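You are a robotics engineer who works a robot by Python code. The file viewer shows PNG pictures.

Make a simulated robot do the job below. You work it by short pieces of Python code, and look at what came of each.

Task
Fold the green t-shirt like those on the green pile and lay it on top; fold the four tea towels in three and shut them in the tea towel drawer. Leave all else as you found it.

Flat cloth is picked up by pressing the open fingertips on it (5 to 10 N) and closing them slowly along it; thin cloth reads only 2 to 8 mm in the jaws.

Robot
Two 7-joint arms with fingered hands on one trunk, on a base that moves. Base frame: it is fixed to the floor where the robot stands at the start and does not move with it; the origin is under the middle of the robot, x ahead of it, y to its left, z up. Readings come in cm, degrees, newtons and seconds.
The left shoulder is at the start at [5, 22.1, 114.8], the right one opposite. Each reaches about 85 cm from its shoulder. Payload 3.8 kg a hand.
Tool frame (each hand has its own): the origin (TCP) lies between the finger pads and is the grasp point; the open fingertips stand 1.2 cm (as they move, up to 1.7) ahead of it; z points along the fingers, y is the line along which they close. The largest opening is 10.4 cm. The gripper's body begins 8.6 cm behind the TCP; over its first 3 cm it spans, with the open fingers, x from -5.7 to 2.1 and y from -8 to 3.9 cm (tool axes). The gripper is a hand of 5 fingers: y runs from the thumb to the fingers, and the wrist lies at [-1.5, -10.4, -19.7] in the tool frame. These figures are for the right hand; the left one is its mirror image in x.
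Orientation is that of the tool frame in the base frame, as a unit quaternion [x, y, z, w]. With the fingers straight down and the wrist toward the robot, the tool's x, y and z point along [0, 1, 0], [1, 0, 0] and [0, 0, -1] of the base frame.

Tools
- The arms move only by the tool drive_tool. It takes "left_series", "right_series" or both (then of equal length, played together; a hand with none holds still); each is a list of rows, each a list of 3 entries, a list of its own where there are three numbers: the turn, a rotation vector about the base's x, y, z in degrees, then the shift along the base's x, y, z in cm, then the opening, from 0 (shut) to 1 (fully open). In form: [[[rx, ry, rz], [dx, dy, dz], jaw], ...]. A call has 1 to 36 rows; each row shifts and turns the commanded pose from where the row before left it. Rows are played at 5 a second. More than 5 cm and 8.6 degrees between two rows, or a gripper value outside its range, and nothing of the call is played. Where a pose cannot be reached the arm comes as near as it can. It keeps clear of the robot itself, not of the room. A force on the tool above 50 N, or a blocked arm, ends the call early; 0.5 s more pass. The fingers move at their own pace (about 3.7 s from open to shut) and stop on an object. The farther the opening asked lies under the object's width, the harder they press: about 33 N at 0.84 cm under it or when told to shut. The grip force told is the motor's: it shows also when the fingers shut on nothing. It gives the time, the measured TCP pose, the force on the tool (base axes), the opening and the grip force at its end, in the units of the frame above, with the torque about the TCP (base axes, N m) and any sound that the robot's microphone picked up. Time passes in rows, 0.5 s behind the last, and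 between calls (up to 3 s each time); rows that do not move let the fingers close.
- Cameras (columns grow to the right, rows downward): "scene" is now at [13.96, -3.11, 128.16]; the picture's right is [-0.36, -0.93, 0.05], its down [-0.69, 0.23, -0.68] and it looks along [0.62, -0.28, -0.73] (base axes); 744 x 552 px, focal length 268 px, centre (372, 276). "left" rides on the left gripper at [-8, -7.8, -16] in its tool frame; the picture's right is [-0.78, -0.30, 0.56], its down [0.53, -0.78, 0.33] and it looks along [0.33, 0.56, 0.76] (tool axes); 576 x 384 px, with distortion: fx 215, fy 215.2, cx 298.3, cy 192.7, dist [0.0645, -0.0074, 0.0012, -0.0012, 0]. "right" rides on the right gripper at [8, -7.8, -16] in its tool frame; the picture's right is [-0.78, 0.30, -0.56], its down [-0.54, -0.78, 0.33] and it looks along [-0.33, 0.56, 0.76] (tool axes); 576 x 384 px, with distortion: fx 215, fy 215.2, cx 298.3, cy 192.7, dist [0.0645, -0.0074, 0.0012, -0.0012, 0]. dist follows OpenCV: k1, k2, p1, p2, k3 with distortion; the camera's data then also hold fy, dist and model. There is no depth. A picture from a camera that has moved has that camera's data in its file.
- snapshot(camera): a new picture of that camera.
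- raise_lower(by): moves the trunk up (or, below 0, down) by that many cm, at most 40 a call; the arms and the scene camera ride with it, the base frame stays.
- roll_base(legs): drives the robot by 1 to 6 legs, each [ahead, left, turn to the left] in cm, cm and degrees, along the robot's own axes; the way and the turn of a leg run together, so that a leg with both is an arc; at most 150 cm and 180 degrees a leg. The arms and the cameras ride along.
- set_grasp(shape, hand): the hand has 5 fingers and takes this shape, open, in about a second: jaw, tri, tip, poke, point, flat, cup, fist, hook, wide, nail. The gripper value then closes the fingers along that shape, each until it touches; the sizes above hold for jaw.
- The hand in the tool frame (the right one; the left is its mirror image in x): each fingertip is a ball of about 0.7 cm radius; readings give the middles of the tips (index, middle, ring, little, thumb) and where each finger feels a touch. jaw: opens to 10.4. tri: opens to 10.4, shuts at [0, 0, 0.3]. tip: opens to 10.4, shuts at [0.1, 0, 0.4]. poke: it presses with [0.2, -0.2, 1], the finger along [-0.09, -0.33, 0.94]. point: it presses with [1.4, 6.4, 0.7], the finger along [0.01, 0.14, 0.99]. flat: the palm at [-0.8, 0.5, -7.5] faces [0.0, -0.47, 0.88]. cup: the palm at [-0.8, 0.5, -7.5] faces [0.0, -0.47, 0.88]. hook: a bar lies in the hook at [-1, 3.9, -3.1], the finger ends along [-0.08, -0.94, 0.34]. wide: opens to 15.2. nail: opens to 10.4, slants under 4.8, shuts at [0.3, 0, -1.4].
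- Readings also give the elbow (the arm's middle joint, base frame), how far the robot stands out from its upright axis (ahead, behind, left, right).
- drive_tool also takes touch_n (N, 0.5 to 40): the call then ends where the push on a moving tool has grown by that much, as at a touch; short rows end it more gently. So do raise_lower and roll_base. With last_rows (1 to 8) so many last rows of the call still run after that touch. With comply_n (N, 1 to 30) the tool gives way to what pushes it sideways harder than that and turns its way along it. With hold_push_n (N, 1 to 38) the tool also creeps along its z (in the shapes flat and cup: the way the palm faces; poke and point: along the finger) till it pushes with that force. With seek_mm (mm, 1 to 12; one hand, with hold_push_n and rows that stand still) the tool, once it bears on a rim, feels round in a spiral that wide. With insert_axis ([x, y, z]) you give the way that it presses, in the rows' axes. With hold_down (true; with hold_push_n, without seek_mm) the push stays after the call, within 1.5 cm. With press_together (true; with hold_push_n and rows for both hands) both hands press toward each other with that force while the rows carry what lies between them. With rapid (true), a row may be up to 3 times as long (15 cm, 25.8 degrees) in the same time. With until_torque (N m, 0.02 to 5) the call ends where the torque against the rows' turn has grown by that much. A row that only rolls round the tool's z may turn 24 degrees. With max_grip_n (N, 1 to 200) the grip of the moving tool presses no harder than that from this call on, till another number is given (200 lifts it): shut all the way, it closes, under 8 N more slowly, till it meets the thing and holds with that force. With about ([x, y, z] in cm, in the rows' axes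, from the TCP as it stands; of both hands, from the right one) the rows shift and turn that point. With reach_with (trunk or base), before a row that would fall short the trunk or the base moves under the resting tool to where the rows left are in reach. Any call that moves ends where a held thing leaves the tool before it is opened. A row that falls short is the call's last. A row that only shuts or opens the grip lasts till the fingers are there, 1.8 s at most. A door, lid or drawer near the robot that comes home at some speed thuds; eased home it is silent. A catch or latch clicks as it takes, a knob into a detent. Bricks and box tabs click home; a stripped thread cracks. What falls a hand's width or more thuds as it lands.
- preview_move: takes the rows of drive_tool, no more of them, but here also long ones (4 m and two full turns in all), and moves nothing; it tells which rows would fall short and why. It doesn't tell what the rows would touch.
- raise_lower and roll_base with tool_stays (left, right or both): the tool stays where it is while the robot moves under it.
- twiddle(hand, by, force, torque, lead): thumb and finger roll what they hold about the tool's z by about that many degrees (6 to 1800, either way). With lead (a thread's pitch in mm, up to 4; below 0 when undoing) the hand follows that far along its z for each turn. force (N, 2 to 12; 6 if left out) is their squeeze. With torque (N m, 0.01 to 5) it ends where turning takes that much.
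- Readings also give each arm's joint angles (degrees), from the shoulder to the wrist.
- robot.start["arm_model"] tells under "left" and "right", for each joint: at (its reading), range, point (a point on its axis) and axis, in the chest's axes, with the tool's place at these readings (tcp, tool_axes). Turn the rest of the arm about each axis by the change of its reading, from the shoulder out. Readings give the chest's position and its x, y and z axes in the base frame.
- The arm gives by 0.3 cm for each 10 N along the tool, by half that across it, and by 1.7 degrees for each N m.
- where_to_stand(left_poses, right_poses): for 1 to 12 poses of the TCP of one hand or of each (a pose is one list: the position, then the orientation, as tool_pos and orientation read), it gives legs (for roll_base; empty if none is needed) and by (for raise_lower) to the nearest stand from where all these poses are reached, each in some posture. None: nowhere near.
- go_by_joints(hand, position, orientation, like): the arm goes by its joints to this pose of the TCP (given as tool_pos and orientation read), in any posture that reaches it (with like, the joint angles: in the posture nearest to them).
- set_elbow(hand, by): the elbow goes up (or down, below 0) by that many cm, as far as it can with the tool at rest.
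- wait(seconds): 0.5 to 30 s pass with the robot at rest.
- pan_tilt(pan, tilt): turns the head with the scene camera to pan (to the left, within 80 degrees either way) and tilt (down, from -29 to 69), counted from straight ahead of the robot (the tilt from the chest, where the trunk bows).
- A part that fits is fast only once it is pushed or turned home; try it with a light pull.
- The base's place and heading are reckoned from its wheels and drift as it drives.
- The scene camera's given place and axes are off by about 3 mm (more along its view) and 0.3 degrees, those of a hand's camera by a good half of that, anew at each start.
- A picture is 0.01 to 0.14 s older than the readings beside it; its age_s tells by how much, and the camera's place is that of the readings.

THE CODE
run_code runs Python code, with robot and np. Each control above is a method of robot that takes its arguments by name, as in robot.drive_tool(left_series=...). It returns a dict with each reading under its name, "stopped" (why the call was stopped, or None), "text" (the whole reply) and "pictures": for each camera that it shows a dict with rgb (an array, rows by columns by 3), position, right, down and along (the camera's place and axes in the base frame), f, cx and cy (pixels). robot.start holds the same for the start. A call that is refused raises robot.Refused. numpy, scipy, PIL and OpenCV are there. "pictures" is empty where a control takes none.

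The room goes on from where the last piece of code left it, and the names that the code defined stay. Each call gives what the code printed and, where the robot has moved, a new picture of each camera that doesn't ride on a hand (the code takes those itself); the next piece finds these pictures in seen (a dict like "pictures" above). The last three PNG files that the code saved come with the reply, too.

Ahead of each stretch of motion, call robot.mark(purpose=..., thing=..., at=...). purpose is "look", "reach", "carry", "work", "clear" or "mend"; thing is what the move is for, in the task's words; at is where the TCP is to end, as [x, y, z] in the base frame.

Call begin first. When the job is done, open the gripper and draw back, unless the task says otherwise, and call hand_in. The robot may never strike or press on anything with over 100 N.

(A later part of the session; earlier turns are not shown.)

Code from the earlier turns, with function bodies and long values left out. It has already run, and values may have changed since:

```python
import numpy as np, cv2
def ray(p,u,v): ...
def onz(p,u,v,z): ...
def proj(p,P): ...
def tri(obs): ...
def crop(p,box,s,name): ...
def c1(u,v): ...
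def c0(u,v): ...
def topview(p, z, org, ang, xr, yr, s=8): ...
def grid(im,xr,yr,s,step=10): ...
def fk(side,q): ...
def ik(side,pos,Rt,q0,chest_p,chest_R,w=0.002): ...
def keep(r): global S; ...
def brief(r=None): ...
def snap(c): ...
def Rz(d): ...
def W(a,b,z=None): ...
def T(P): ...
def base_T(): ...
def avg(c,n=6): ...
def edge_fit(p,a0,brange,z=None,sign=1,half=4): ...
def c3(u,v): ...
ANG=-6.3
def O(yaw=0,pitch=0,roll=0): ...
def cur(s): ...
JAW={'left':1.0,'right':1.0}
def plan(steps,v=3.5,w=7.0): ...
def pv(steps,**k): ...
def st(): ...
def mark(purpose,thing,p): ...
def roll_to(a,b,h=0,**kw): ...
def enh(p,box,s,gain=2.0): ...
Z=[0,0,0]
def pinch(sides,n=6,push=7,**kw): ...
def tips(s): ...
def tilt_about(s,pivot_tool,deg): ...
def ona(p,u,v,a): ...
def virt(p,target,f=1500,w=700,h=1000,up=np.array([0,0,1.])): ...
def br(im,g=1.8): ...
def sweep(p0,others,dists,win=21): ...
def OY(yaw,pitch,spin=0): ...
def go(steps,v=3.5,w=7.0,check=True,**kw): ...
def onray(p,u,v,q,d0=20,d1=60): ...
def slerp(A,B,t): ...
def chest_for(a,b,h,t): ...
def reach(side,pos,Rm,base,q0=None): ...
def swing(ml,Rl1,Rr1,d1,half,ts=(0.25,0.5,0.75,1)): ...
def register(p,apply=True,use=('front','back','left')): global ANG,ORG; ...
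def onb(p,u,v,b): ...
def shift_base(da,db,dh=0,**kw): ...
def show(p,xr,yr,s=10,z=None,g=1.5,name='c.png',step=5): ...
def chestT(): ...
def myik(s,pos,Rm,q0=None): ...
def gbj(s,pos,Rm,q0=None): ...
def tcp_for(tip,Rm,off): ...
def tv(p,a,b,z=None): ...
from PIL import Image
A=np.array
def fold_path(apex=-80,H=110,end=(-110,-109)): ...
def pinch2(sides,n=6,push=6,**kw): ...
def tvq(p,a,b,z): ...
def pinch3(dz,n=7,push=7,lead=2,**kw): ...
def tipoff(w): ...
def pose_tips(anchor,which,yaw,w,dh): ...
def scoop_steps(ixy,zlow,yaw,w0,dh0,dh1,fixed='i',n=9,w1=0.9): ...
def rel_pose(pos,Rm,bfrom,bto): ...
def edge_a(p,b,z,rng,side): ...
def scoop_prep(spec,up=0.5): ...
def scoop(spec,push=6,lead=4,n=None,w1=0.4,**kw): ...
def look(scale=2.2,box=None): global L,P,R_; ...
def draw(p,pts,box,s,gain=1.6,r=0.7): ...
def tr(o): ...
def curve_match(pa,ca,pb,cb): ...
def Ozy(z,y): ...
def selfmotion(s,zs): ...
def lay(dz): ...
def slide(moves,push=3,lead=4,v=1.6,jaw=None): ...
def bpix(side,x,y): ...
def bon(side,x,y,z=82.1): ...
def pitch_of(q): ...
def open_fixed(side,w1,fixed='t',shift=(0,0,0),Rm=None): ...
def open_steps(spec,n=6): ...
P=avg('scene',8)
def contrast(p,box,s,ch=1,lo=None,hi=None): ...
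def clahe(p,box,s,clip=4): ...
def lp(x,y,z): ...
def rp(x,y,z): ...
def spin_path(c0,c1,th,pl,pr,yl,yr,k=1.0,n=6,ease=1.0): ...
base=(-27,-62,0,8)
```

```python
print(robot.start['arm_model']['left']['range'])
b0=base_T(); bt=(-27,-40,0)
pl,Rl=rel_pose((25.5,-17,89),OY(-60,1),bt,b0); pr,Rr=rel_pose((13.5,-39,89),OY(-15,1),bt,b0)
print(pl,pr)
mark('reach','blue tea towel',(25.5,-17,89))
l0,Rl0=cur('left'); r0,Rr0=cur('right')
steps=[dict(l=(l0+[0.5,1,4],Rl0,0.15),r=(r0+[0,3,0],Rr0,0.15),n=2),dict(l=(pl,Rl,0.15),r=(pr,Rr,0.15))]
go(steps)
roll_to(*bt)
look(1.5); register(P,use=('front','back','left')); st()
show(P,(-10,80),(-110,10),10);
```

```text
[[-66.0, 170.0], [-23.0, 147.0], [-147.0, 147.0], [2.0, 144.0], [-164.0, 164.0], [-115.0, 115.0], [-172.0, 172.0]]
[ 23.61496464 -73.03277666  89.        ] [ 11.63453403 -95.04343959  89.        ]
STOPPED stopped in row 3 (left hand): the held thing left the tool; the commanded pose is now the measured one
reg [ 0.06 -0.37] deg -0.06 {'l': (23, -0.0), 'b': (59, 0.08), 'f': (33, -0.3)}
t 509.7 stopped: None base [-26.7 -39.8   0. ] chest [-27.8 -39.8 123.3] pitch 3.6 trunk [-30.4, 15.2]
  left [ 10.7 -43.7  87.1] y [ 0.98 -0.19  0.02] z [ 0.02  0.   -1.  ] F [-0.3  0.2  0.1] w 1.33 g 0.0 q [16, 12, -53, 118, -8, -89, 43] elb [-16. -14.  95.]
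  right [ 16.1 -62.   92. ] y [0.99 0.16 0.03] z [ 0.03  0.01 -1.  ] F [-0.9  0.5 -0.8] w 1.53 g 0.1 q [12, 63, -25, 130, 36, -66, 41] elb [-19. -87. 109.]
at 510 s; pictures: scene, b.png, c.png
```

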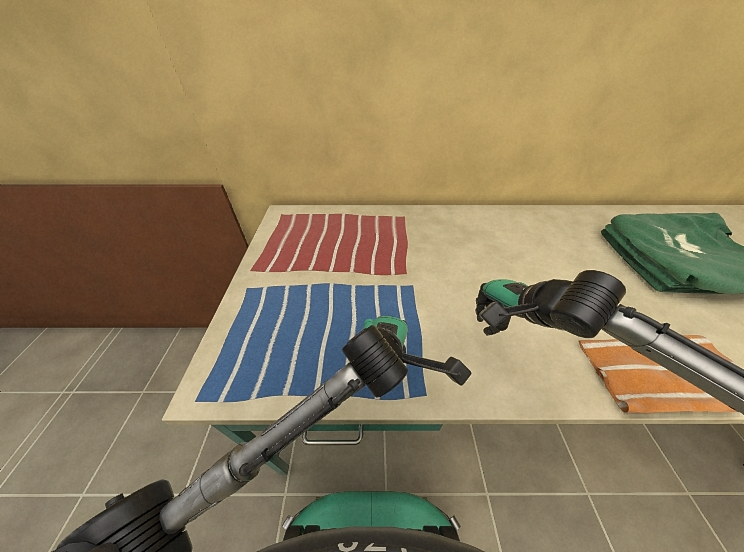

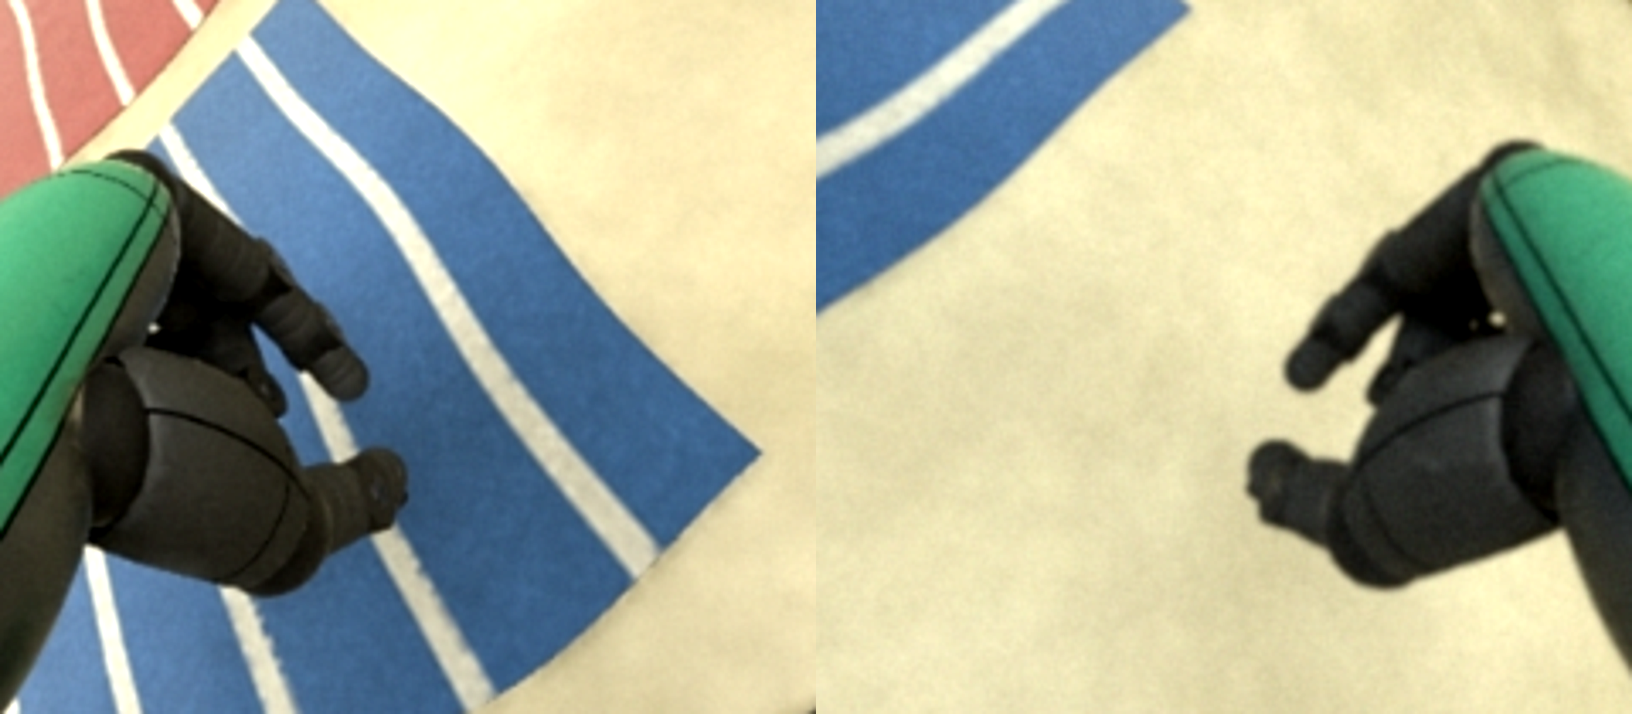

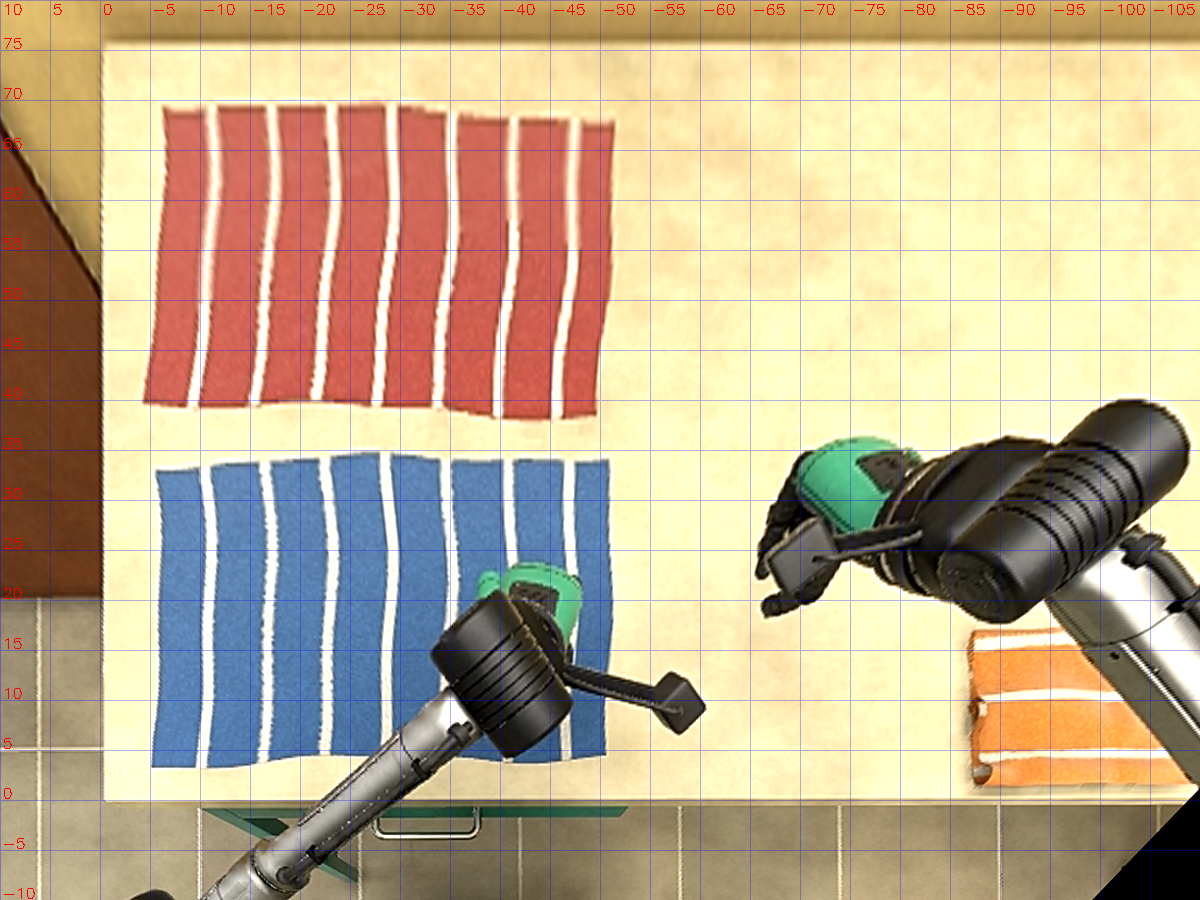

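```python
Image.fromarray(enh(P,(560,320,744,430),7,1.6)).save('a.png')
def gof(steps,**kw):
    "free move; goes on after false slip stops"
    for k in range(3):
        r=go(steps,**kw)
        if not r['stopped'] or 'left the tool' not in r['stopped']: break
        steps=steps[-1:] if len(steps)<=2 else steps[1:]
    if r['stopped']: raise RuntimeError(r['stopped'])
    return r
mark('reach','blue tea towel',(25.5,-17,83))
gof([dict(l=((25,-18,86.5),OY(-58,1),0.15),r=((13.8,-40,87.5),OY(-14,1),0.15)),dict(l=((25.5,-17,83.3),OY(-60,1),0.15),r=((13.5,-39,83.8),OY(-15,1),0.15),n=3)])
keep(robot.drive_tool(left_series=[[Z,Z,0.15]]*5,right_series=[[Z,Z,0.15]]*5,hold_push_n=3))
st()
```

```text
t 514.2 stopped: None base [-26.7 -39.8   0. ] chest [-27.9 -39.7 123.3] pitch 3.6 trunk [-30.4, 15.2]
  left [ 25.5 -16.8  82.9] y [ 0.5  -0.86  0.02] z [ 0.01 -0.02 -1.  ] F [-0.4  0.6  4.4] w 1.36 g 0.2 q [31, 40, -29, 81, 75, -65, -50] elb [-11.   0. 104.]
  right [ 13.5 -38.8  83.4] y [ 0.97 -0.26  0.02] z [ 0.02 -0.   -1.  ] F [-1.   0.5  5.3] w 1.32 g 0.1 q [25, 14, -60, 108, -11, -97, 73] elb [-12. -66.  97.]
   left_mean force [-0.22, 0.42, 1.51]
   left_touch [None, None, None, None, [-0.3, -1.9, 1.17]]
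   right_mean force [-0.41, 0.55, 1.66]
   left joints allow a turn about the tool's z of [80.0, -220.0]
   right joints allow a turn about the tool's z of [40.0, -250.0]
at 514 s; pictures: scene, a.png
```

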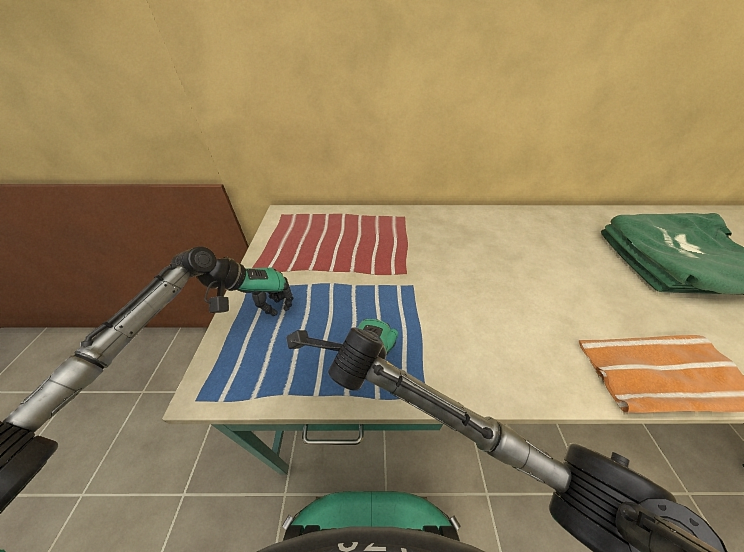

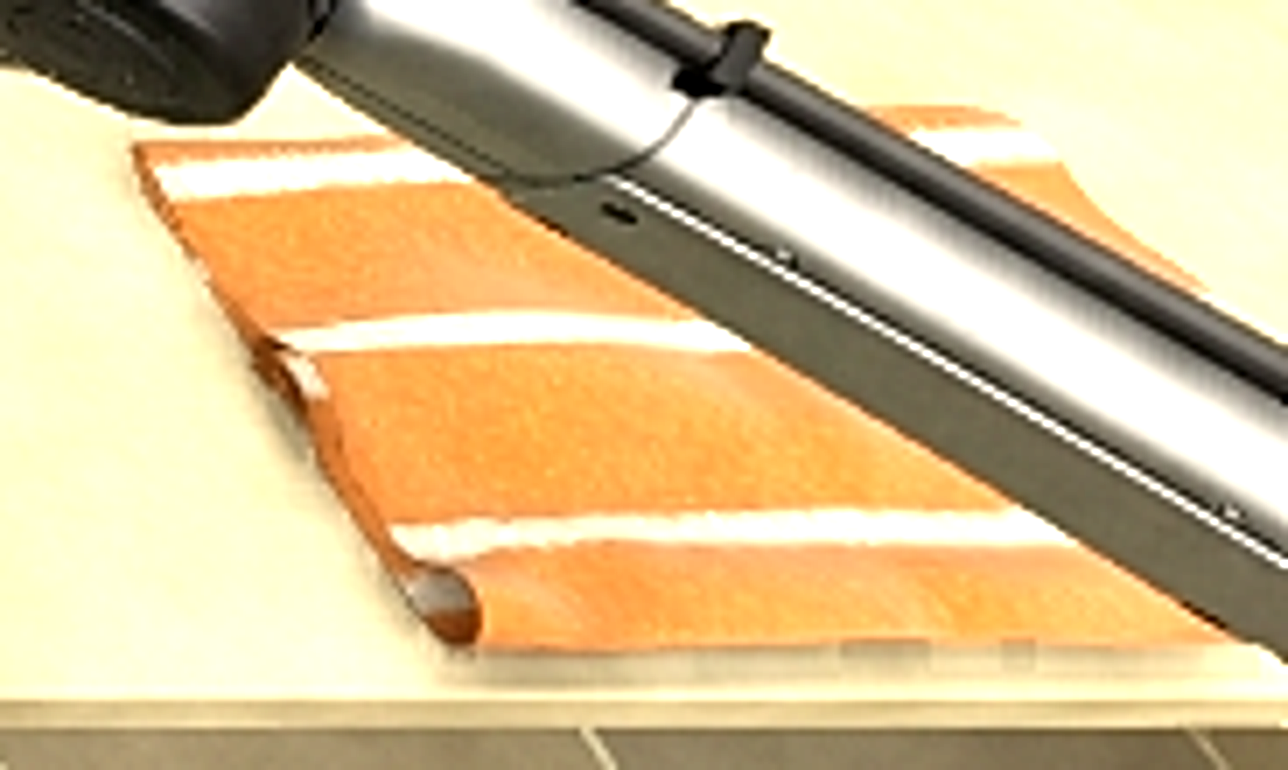

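```python
mark('work','blue tea towel',(25.5,-39,83))
shift_base(0,-22)
look(1.5); register(P,use=('front','back','left')); st()
show(P,(-10,80),(-110,10),10);
```

```text
reg [-0.07  0.23] deg 0.06 {'l': (9, -0.01), 'b': (62, 0.09), 'f': (33, -0.3)}
t 516.5 stopped: None base [-26.7 -61.4   0.3] chest [-27.9 -61.8 123.2] pitch 3.6 trunk [-30.4, 15.3]
  left [ 25.5 -39.   82.8] y [ 0.5  -0.86  0.02] z [ 0.01 -0.02 -1.  ] F [ 0.1 -0.6  3. ] w 1.51 g 0.1 q [31, 40, -29, 81, 75, -65, -50] elb [-11. -22. 104.]
  right [ 13.5 -61.   83.4] y [ 0.97 -0.25  0.02] z [ 0.02 -0.01 -1.  ] F [-0.4 -0.2  3.9] w 1.65 g 0.0 q [25, 14, -60, 108, -11, -97, 73] elb [-12. -89.  97.]
   left_touch [None, None, None, None, [-0.39, -1.79, 1.21]]
at 517 s; pictures: scene, b.png, c.png
```

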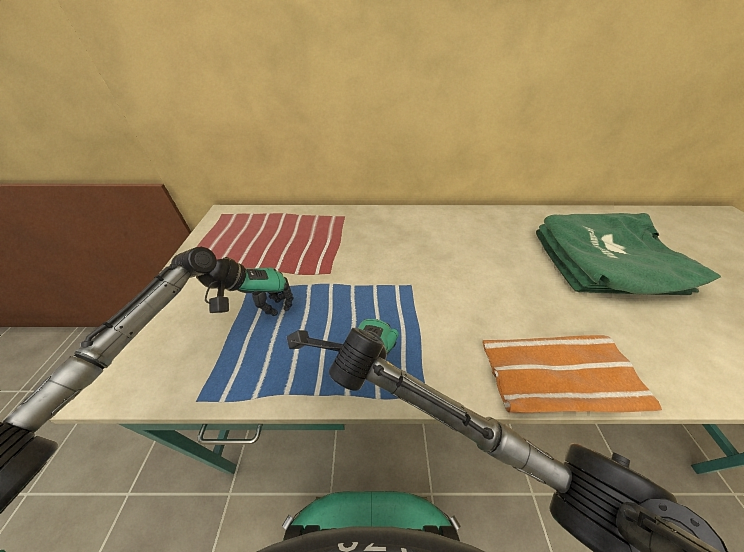

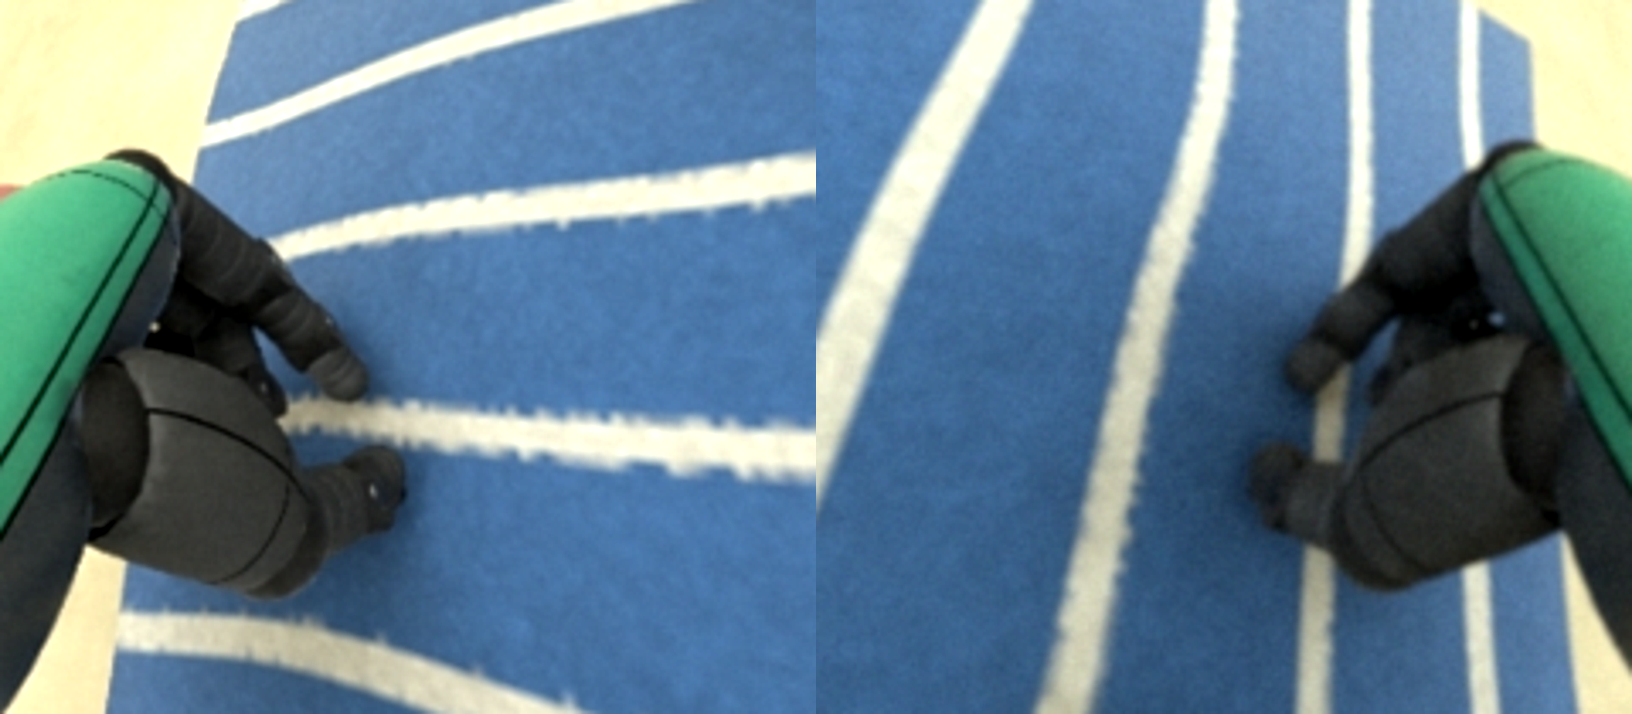

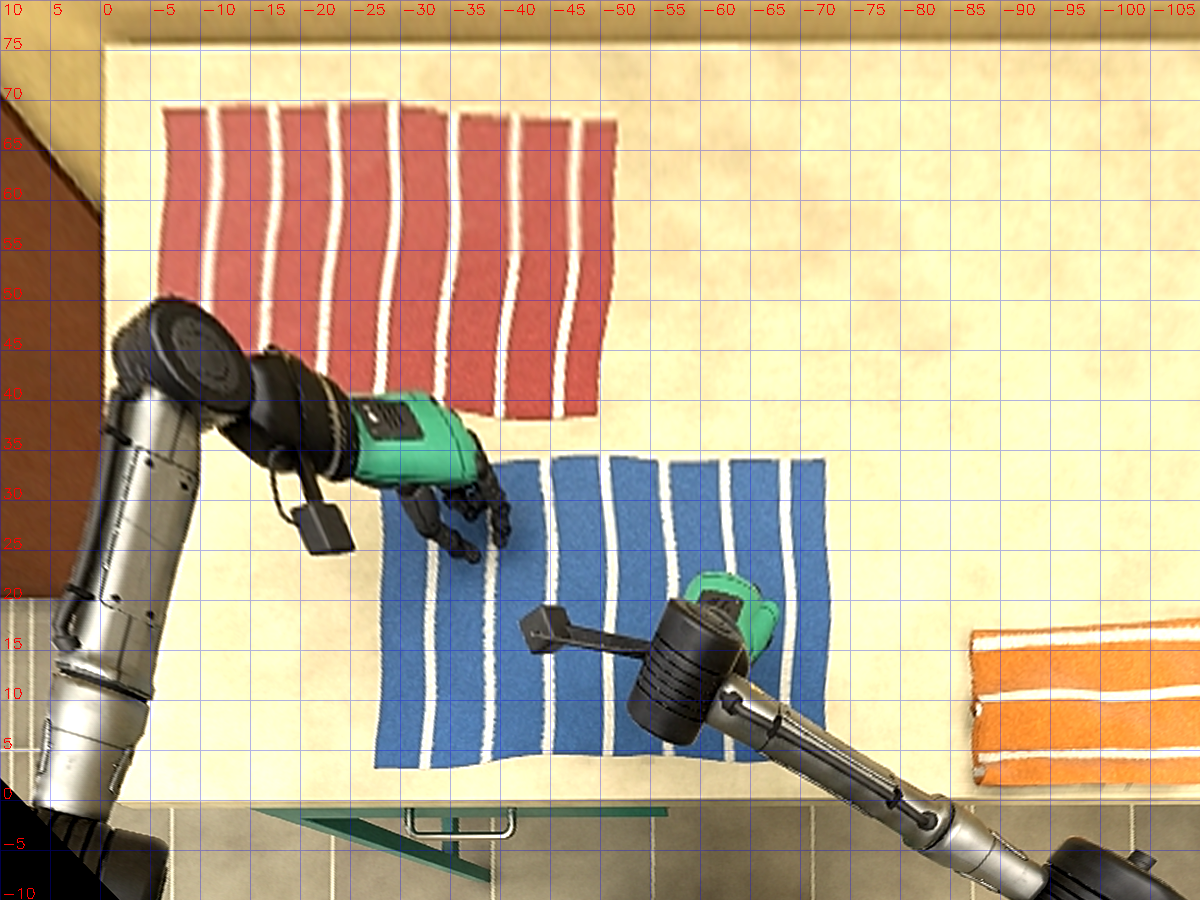

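```python
def spin(c0,c1,th,k=0.95,n=20,push=3,ease=1.0,lead=1,check=True):
    pl=cur('left')[0][:2]-A(c0); pr=cur('right')[0][:2]-A(c0)
    o={'left_series':[[Z,Z,float(JAW['left'])]]*lead,'right_series':[[Z,Z,float(JAW['right'])]]*lead}
    pts=spin_path(c0,c1,th,pl,pr,0,0,k=k,n=n,ease=ease)
    for x,y in zip(pts[:-1],pts[1:]):
        for s,i in(('left',0),('right',2)):
            o[s+'_series']=o[s+'_series']+[[[0,0,float(y[i+1]-x[i+1])],(Rz(ANG)@np.r_[y[i]-x[i],0]).tolist(),float(JAW[s])]]
    t=robot.preview_move(**o)['text']; print(t[:300])
    if 'every row is in reach' not in t: raise RuntimeError('short')
    return keep(robot.drive_tool(hold_push_n=push,**o))
mark('work','blue tea towel',(12.5,-62,83))
spin((19.5,-50),(23.6,-68.7),90,k=0.93,n=22)
look(1.5); st()
show(P,(-10,80),(-110,10),10);
```

```text
every row is in reach
left fingertips at the last pose, as now bent (base frame): [[73.9, -74.0, 82.5], [71.8, -73.7, 87.5], [71.0, -72.3, 88.3], [70.6, -71.3, 89.0], [71.2, -74.9, 82.5]]
right fingertips at the last pose, as now bent (base frame): [[94.1, -86.9, 83.0], [94.0, -89.1, 88.1], [95.3, -
t 521.6 stopped: None base [-26.8 -61.4   0.3] chest [-27.9 -61.8 123.2] pitch 3.6 trunk [-30.4, 15.3]
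  left [ 12.7 -62.7  83. ] y [0.91 0.4  0.03] z [ 0.02  0.01 -1.  ] F [-0.1  1.3  4.5] w 1.54 g 0.1 q [8, -1, -46, 106, -34, -94, 63] elb [-20. -43.  94.]
  right [ 34.6 -74.6  83.3] y [0.36 0.93 0.02] z [ 0.01  0.02 -1.  ] F [-0.7  0.9  3.3] w 1.09 g 0.1 q [58, 20, -49, 46, 82, -63, -63] elb [  0. -92. 108.]
   left_touch [None, None, None, None, [-0.37, -1.88, 1.22]]
   right_touch [[0.4, 1.11, 1.17], None, None, None, None]
   left joints allow a turn about the tool's z of [270.0, -20.0]
   right joints allow a turn about the tool's z of [150.0, -10.0]
at 522 s; pictures: scene, b.png, c.png
```

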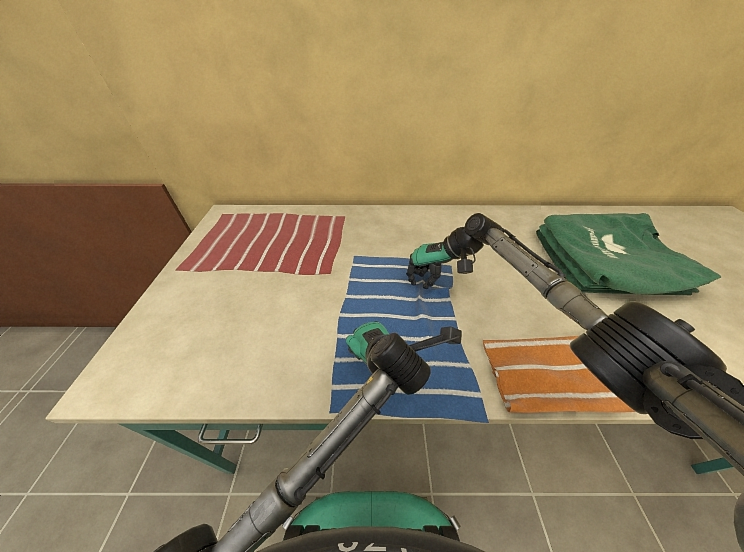

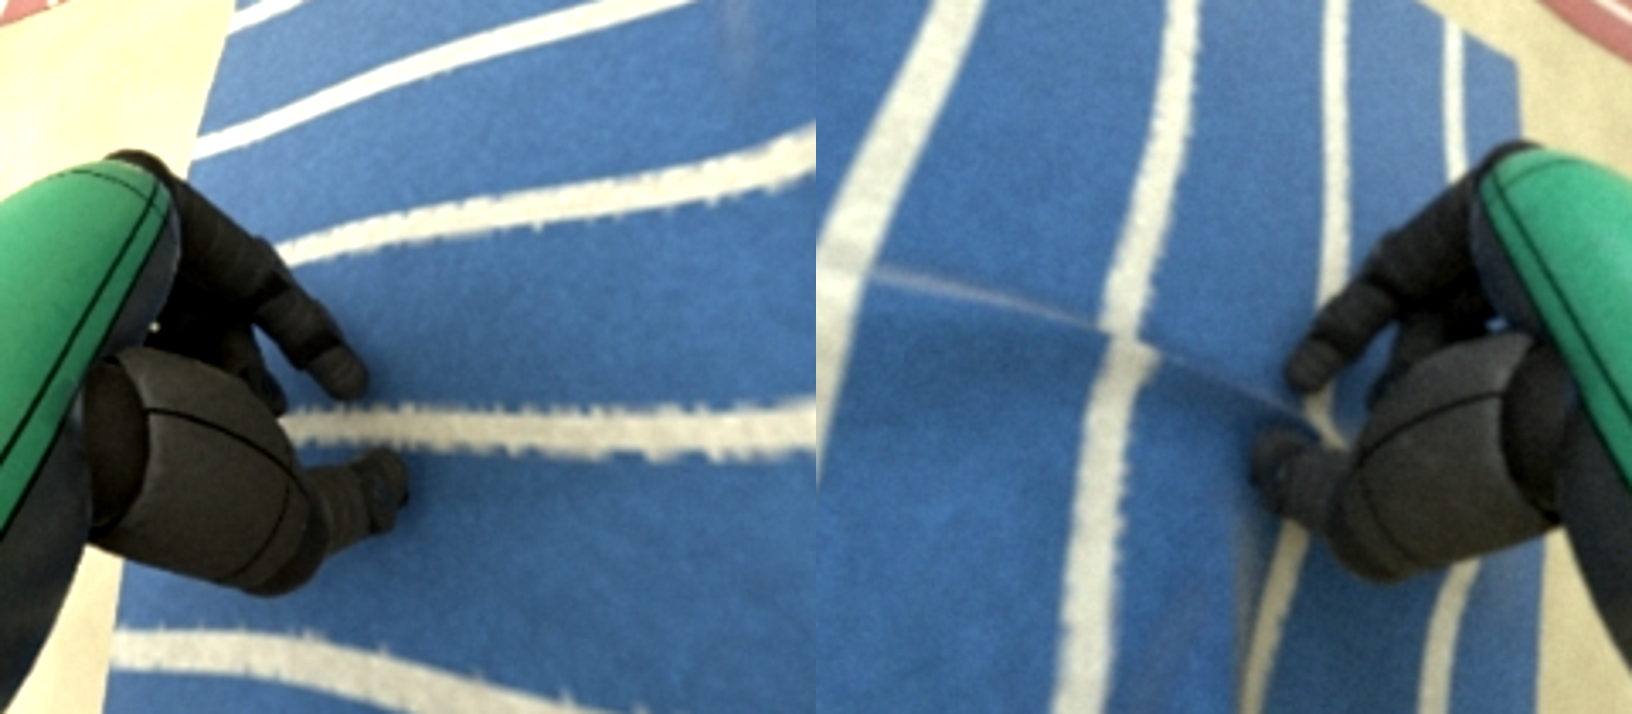

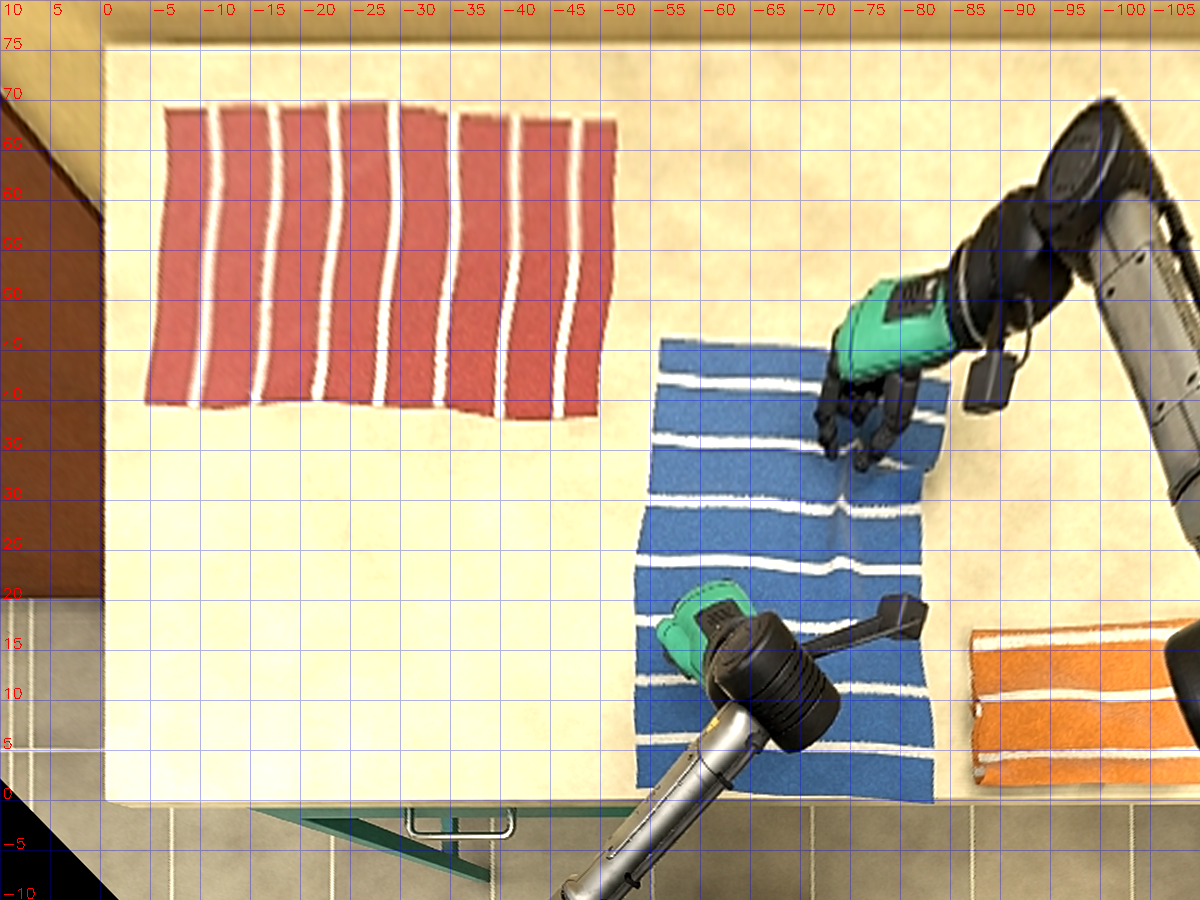

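```python
keep(robot.drive_tool(right_series=[[[0,0,1.2],(Rz(ANG)@A([0.25,-0.1,0])).tolist(),j] for j in (0.2,0.24,0.28,0.3)],hold_push_n=3)); JAW['right']=0.3
mark('reach','blue tea towel',(43.5,-59,87))
l0,Rl0=cur('left'); r0,Rr0=cur('right')
gof([dict(l=(l0+[0.5,0,3],Rl0,0.2),r=(r0+[0,0,3],Rr0,0.3),n=2),dict(l=((42.5,-59,87.5),OY(-3,-1),0.6),r=((40.5,-82,87.5),OY(-3,-1),0.6))])
look(1.5); st()
show(P,(-10,60),(-110,-30),12);
```

```text
t 527.5 stopped: None base [-26.8 -61.4   0.3] chest [-27.8 -61.9 123.2] pitch 3.6 trunk [-30.4, 15.3]
  left [ 42.5 -59.1  87.3] y [ 1.   -0.06 -0.03] z [-0.03 -0.   -1.  ] F [-0.3  0.1 -0.1] w 6.22 g 0.1 q [65, -5, -44, 33, 19, -55, 28] elb [  3. -44. 111.]
  right [ 40.6 -82.1  87.3] y [ 1.   -0.06 -0.02] z [-0.02 -0.   -1.  ] F [-0.5  0.5 -0.5] w 6.57 g 0.0 q [58, 26, -52, 61, 34, -60, 32] elb [ -1. -94. 108.]
   left joints allow a turn about the tool's z of [30.0, -20.0]
   right joints allow a turn about the tool's z of [60.0, -50.0]
at 528 s; pictures: scene, b.png, c.png
```

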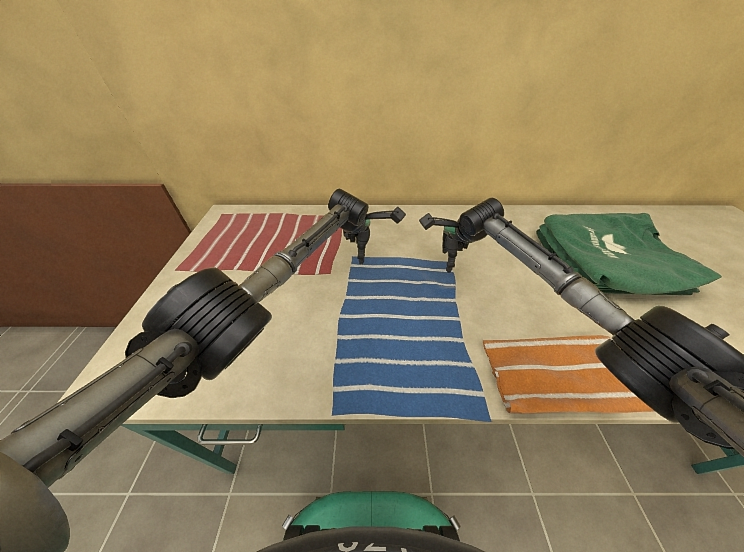

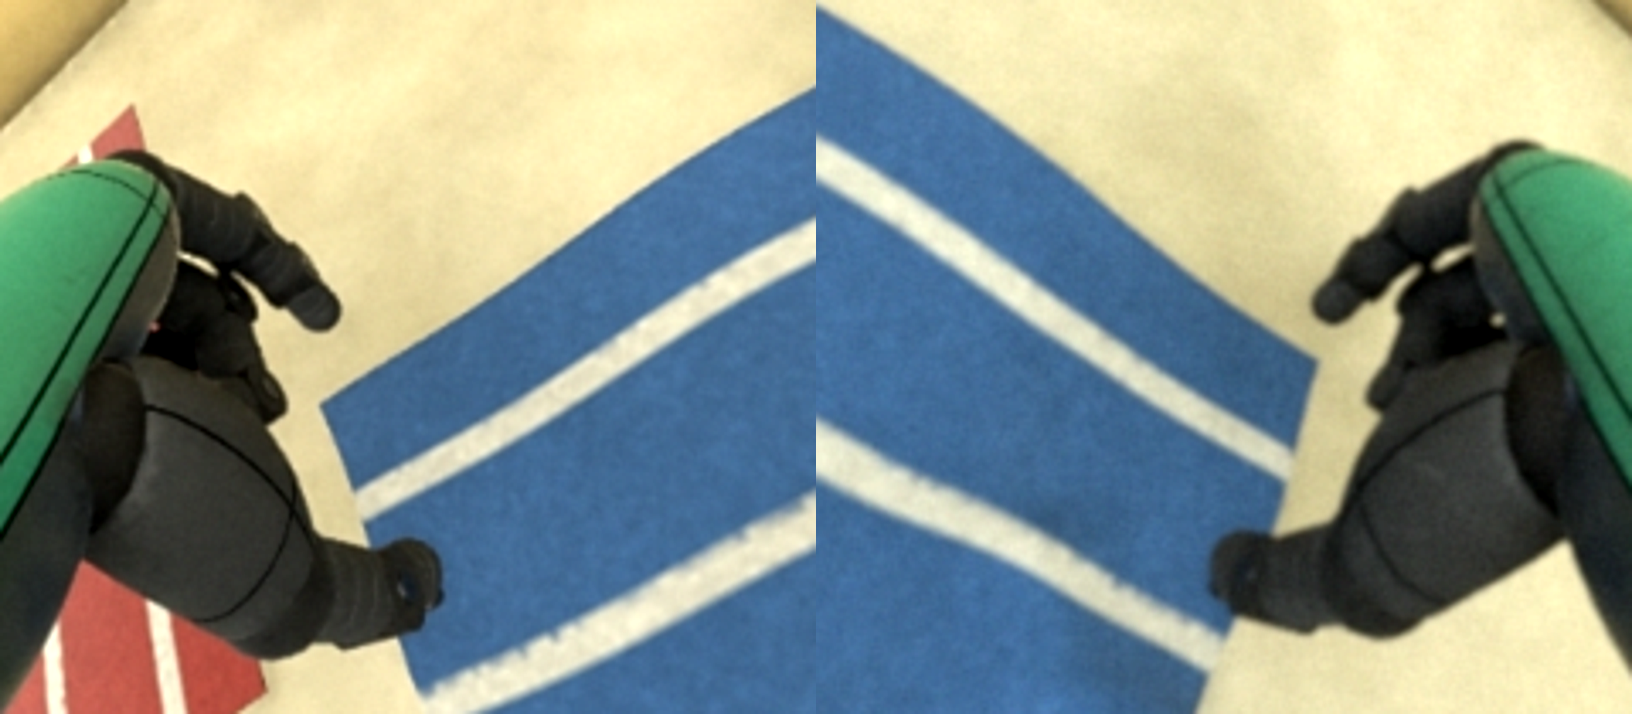

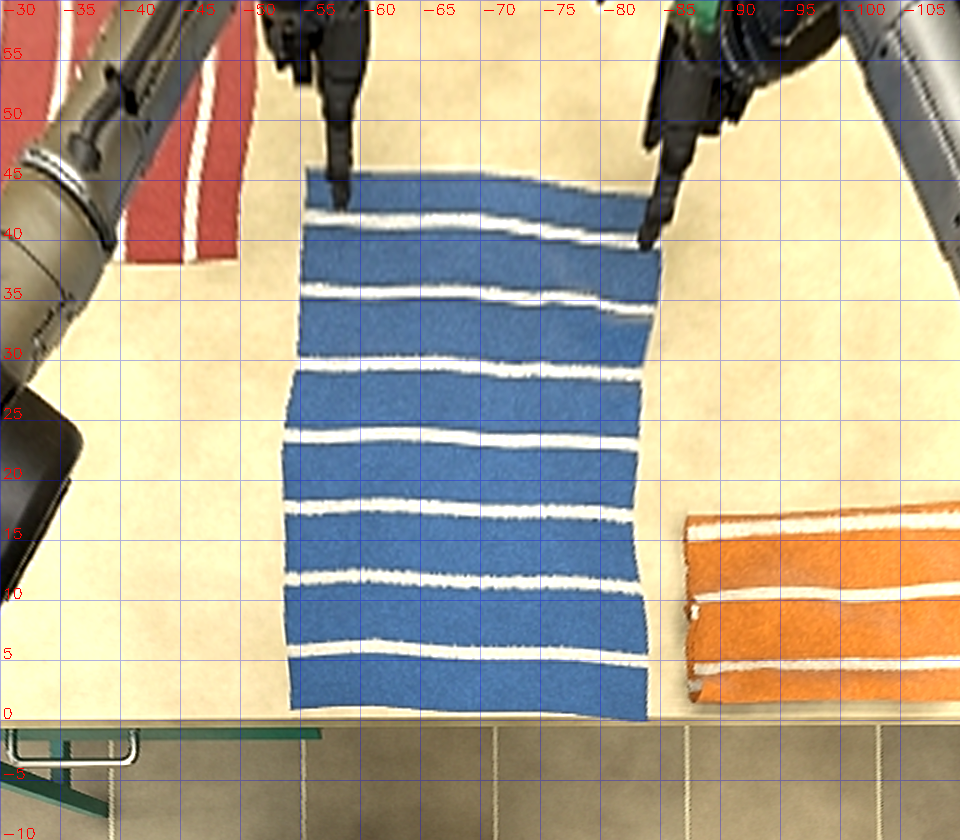

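```python
print(bon('l',320,405),bon('l',420,345),bon('l',812,90),bon('l',420,700))
print(bon('r',1318,362),bon('r',1225,298),bon('r',820,8),bon('r',1205,680))
```

```text
[ 46.1 -55.7  82.1] [ 45.8 -60.   82.1] [ 45.5 -73.2  82.1] [ 36.7 -55.2  82.1]
[ 44.9 -84.7  82.1] [ 45.2 -80.5  82.1] [ 46.8 -66.7  82.1] [ 34.5 -84.2  82.1]
at 528 s; pictures: none, as the robot has not moved
```

```python
spec={'left':dict(xy=(39.7,-58.4),yaw=-2,w=6.1,dh0=0.3,dh1=0.25,fixed='t'),'right':dict(xy=(38.9,-81.6),yaw=-3,w=6.1,dh0=0.3,dh1=0.25,fixed='t')}
mark('reach','blue tea towel',(41,-58.4,83.2))
p1=scoop_prep(spec,1.8); p0=scoop_prep(spec,0.1)
gof([dict(**p1,n=2),dict(**p0,n=2)])
print(tips('left')[[0,4]].round(1),tips('right')[[0,4]].round(1), S['left_contact_force'],S['right_contact_force'])
scoop(spec,push=6,n=13,lead=3)
st(); print(tips('left')[[0,4]].round(1),tips('right')[[0,4]].round(1))
look(1.5); show(P,(-10,60),(-110,-30),12);
```

```text
Traceback (most recent call last):
  File "code190", line 4, in <module>
    gof([dict(**p1,n=2),dict(**p0,n=2)])
    ~~~^^^^^^^^^^^^^^^^^^^^^^^^^^^^^^^^^
  File "code185", line 5, in gof
    r=go(steps,**kw)
  File "code33", line 10, in go
    if 'every row is in reach' not in t: raise RuntimeError(t[:700])
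                                         ^^^^^^^^^^^^^^^^^^^^^^^^^^^
RuntimeError: left hand would fall short: row 2, 3, 4 (row 2: the arm is stretched; short by 0.4 cm and 0.0 degrees; the last pose is in reach with the trunk moved by -10.0 cm; with reach_with the robot looks for a place from which the rows are in reach)
left fingertips at the last pose, as now bent (base frame): [[107.5, -73.5, 82.9], [103.5, -72.1, 88.0], [103.4, -70.5, 88.8], [103.5, -69.4, 89.6], [99.8, -72.5, 83.1]]
right fingertips at the last pose, as now bent (base frame): [[104.6, -96.6, 83.2], [100.4, -96.9, 88.5], [99.9, -98.5, 89.3], [99.6, -99.7, 89.9], [96.9, -95.5, 83.5]]
at 528 s; pictures: scene
```

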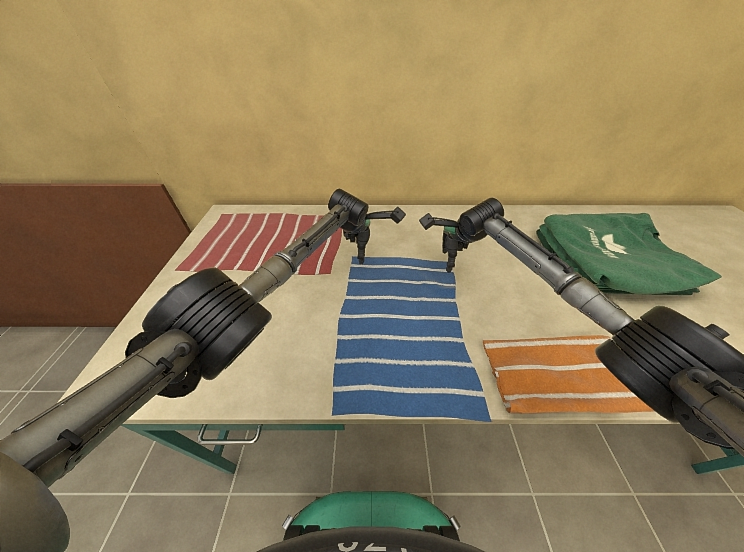

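```python
keep(robot.raise_lower(by=-3))
gof([dict(**p0,n=3)])
print(tips('left')[[0,4]].round(1),tips('right')[[0,4]].round(1), S['left_contact_force'],S['right_contact_force'])
scoop(spec,push=6,n=13,lead=3)
st(); print(tips('left')[[0,4]].round(1),tips('right')[[0,4]].round(1))
look(1.5); show(P,(-10,60),(-110,-30),12);
```

```text
[[ 47.3 -58.6  82.7]
 [ 39.8 -58.3  82.9]] [[ 46.4 -82.   83. ]
 [ 38.9 -81.6  83.3]] [-0.3, -0.1, -0.3] [-0.6, 1.0, -0.6]
t 533.7 stopped: None base [-26.8 -61.4   0.3] chest [-27.2 -61.8 120.2] pitch 5.0 trunk [-27.4, 18.3]
  left [ 40.6 -58.4  82.5] y [ 1.   -0.04 -0.03] z [-0.03  0.   -1.  ] F [ 0.3 -0.7  6.9] w 1.11 g 32.6 q [56, -4, -32, 47, 7, -61, 27] elb [  1. -43. 103.]
  right [ 39.9 -81.6  83.3] y [ 1.   -0.06 -0.03] z [-0.03  0.   -1.  ] F [0.5 0.7 6.7] w 0.91 g 28.5 q [49, 18, -31, 64, 20, -65, 24] elb [ -2. -91. 101.]
   left_mean force [1.1, -0.62, 6.6]
   left_touch [[-0.39, 0.92, 1.01], None, None, None, None]
   right_mean force [0.91, 0.56, 7.04]
   left joints allow a turn about the tool's z of [40.0, -30.0]
   right joints allow a turn about the tool's z of [60.0, -60.0]
[[ 41.6 -58.6  82.3]
 [ 40.  -58.4  82.6]] [[ 40.6 -81.5  83. ]
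 [ 39.2 -81.5  83.2]]
at 534 s; pictures: scene, b.png, c.png
```

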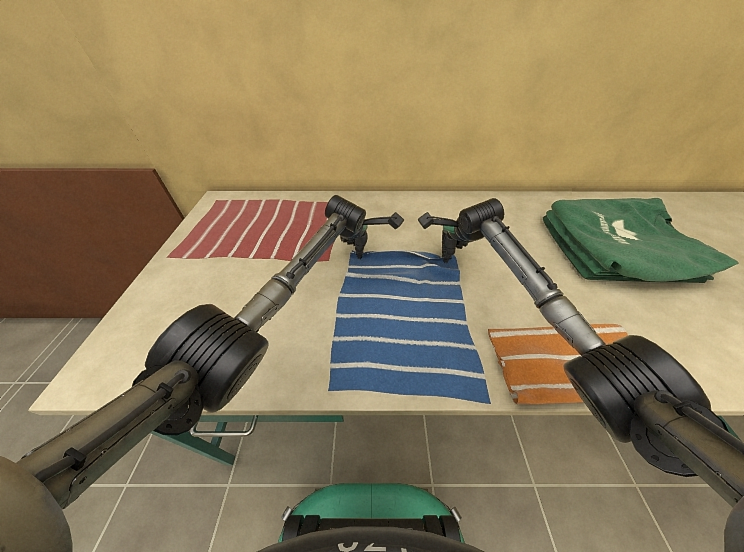

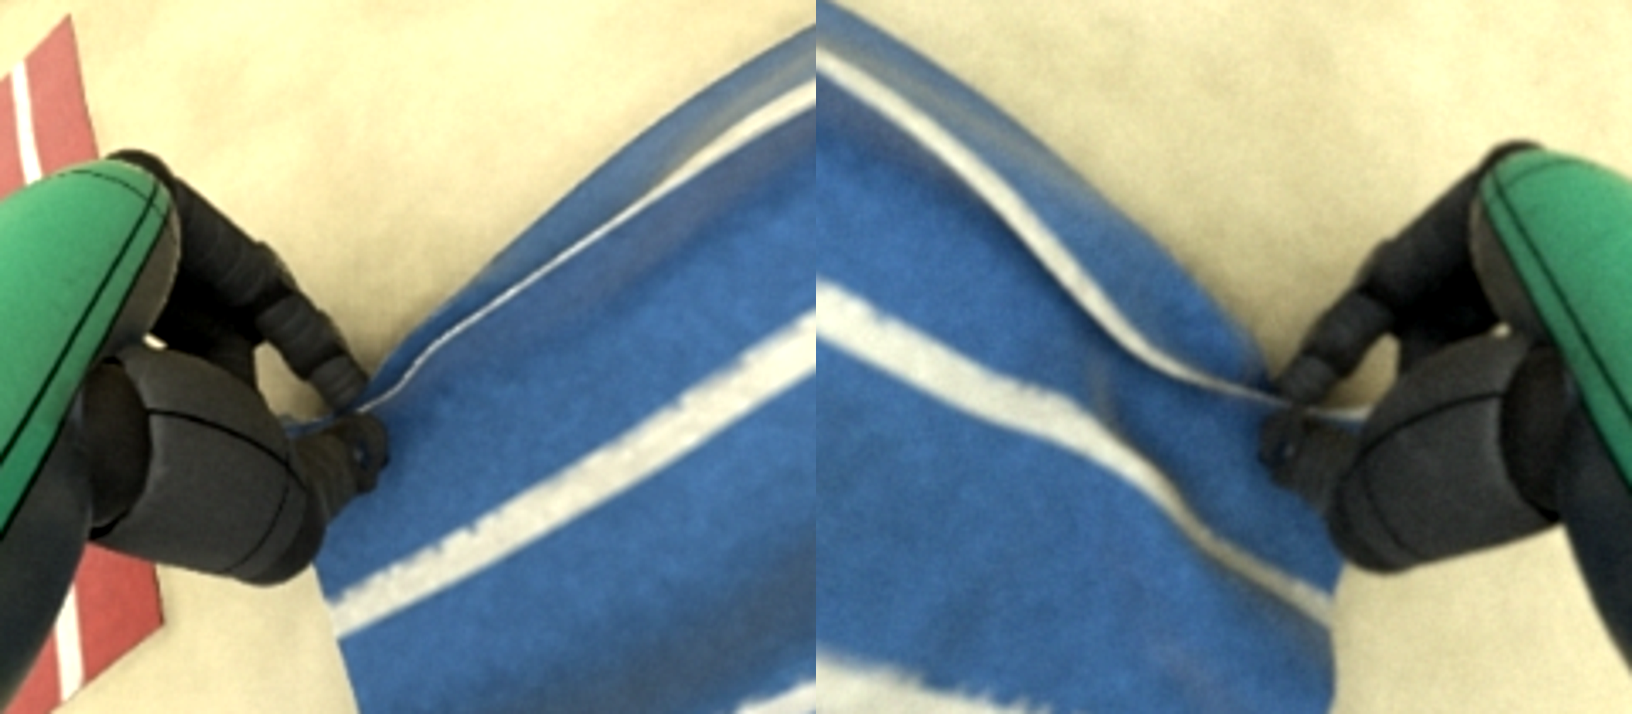

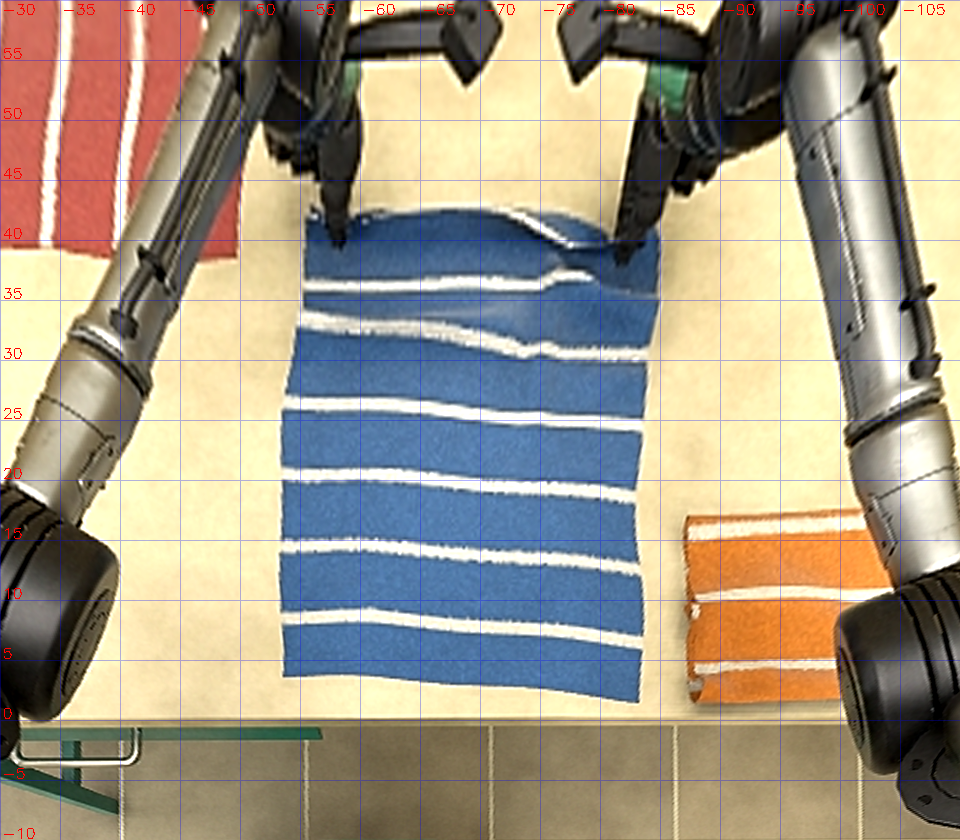

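```python
l0,Rl0=cur('left'); r0,Rr0=cur('right')
mark('work','blue tea towel',(24.3,-57.5,85.6))
go([dict(l=(l0+[0.4,0.1,1.5],Rl0,0),r=(r0+[0.5,0,1.1],Rr0,0),n=2),
    dict(l=((43.8,-57.7,85.5),OY(0,8),0),r=((43.8,-81.0,85.7),OY(0,8),0),n=3)])
look(1.5); show(P,(-10,60),(-110,-30),12); st()
```

```text
t 535.2 stopped: None base [-26.8 -61.4   0.3] chest [-27.  -61.9 120.2] pitch 5.1 trunk [-27.4, 18.3]
  left [ 43.8 -57.6  85. ] y [0.99 0.   0.13] z [ 0.13  0.   -0.99] F [-0.2  0.4  0. ] w 0.95 g 32.9 q [57, -1, -37, 49, 4, -56, 35] elb [  1. -42. 104.]
  right [ 43.8 -81.   85.2] y [0.99 0.   0.13] z [ 0.13  0.   -0.99] F [-0.9  0.7 -0.8] w 0.7 g 28.3 q [51, 17, -31, 62, 19, -55, 22] elb [ -1. -91. 102.]
   left joints allow a turn about the tool's z of [50.0, -30.0]
   right joints allow a turn about the tool's z of [60.0, -50.0]
at 535 s; pictures: scene, b.png, c.png
```

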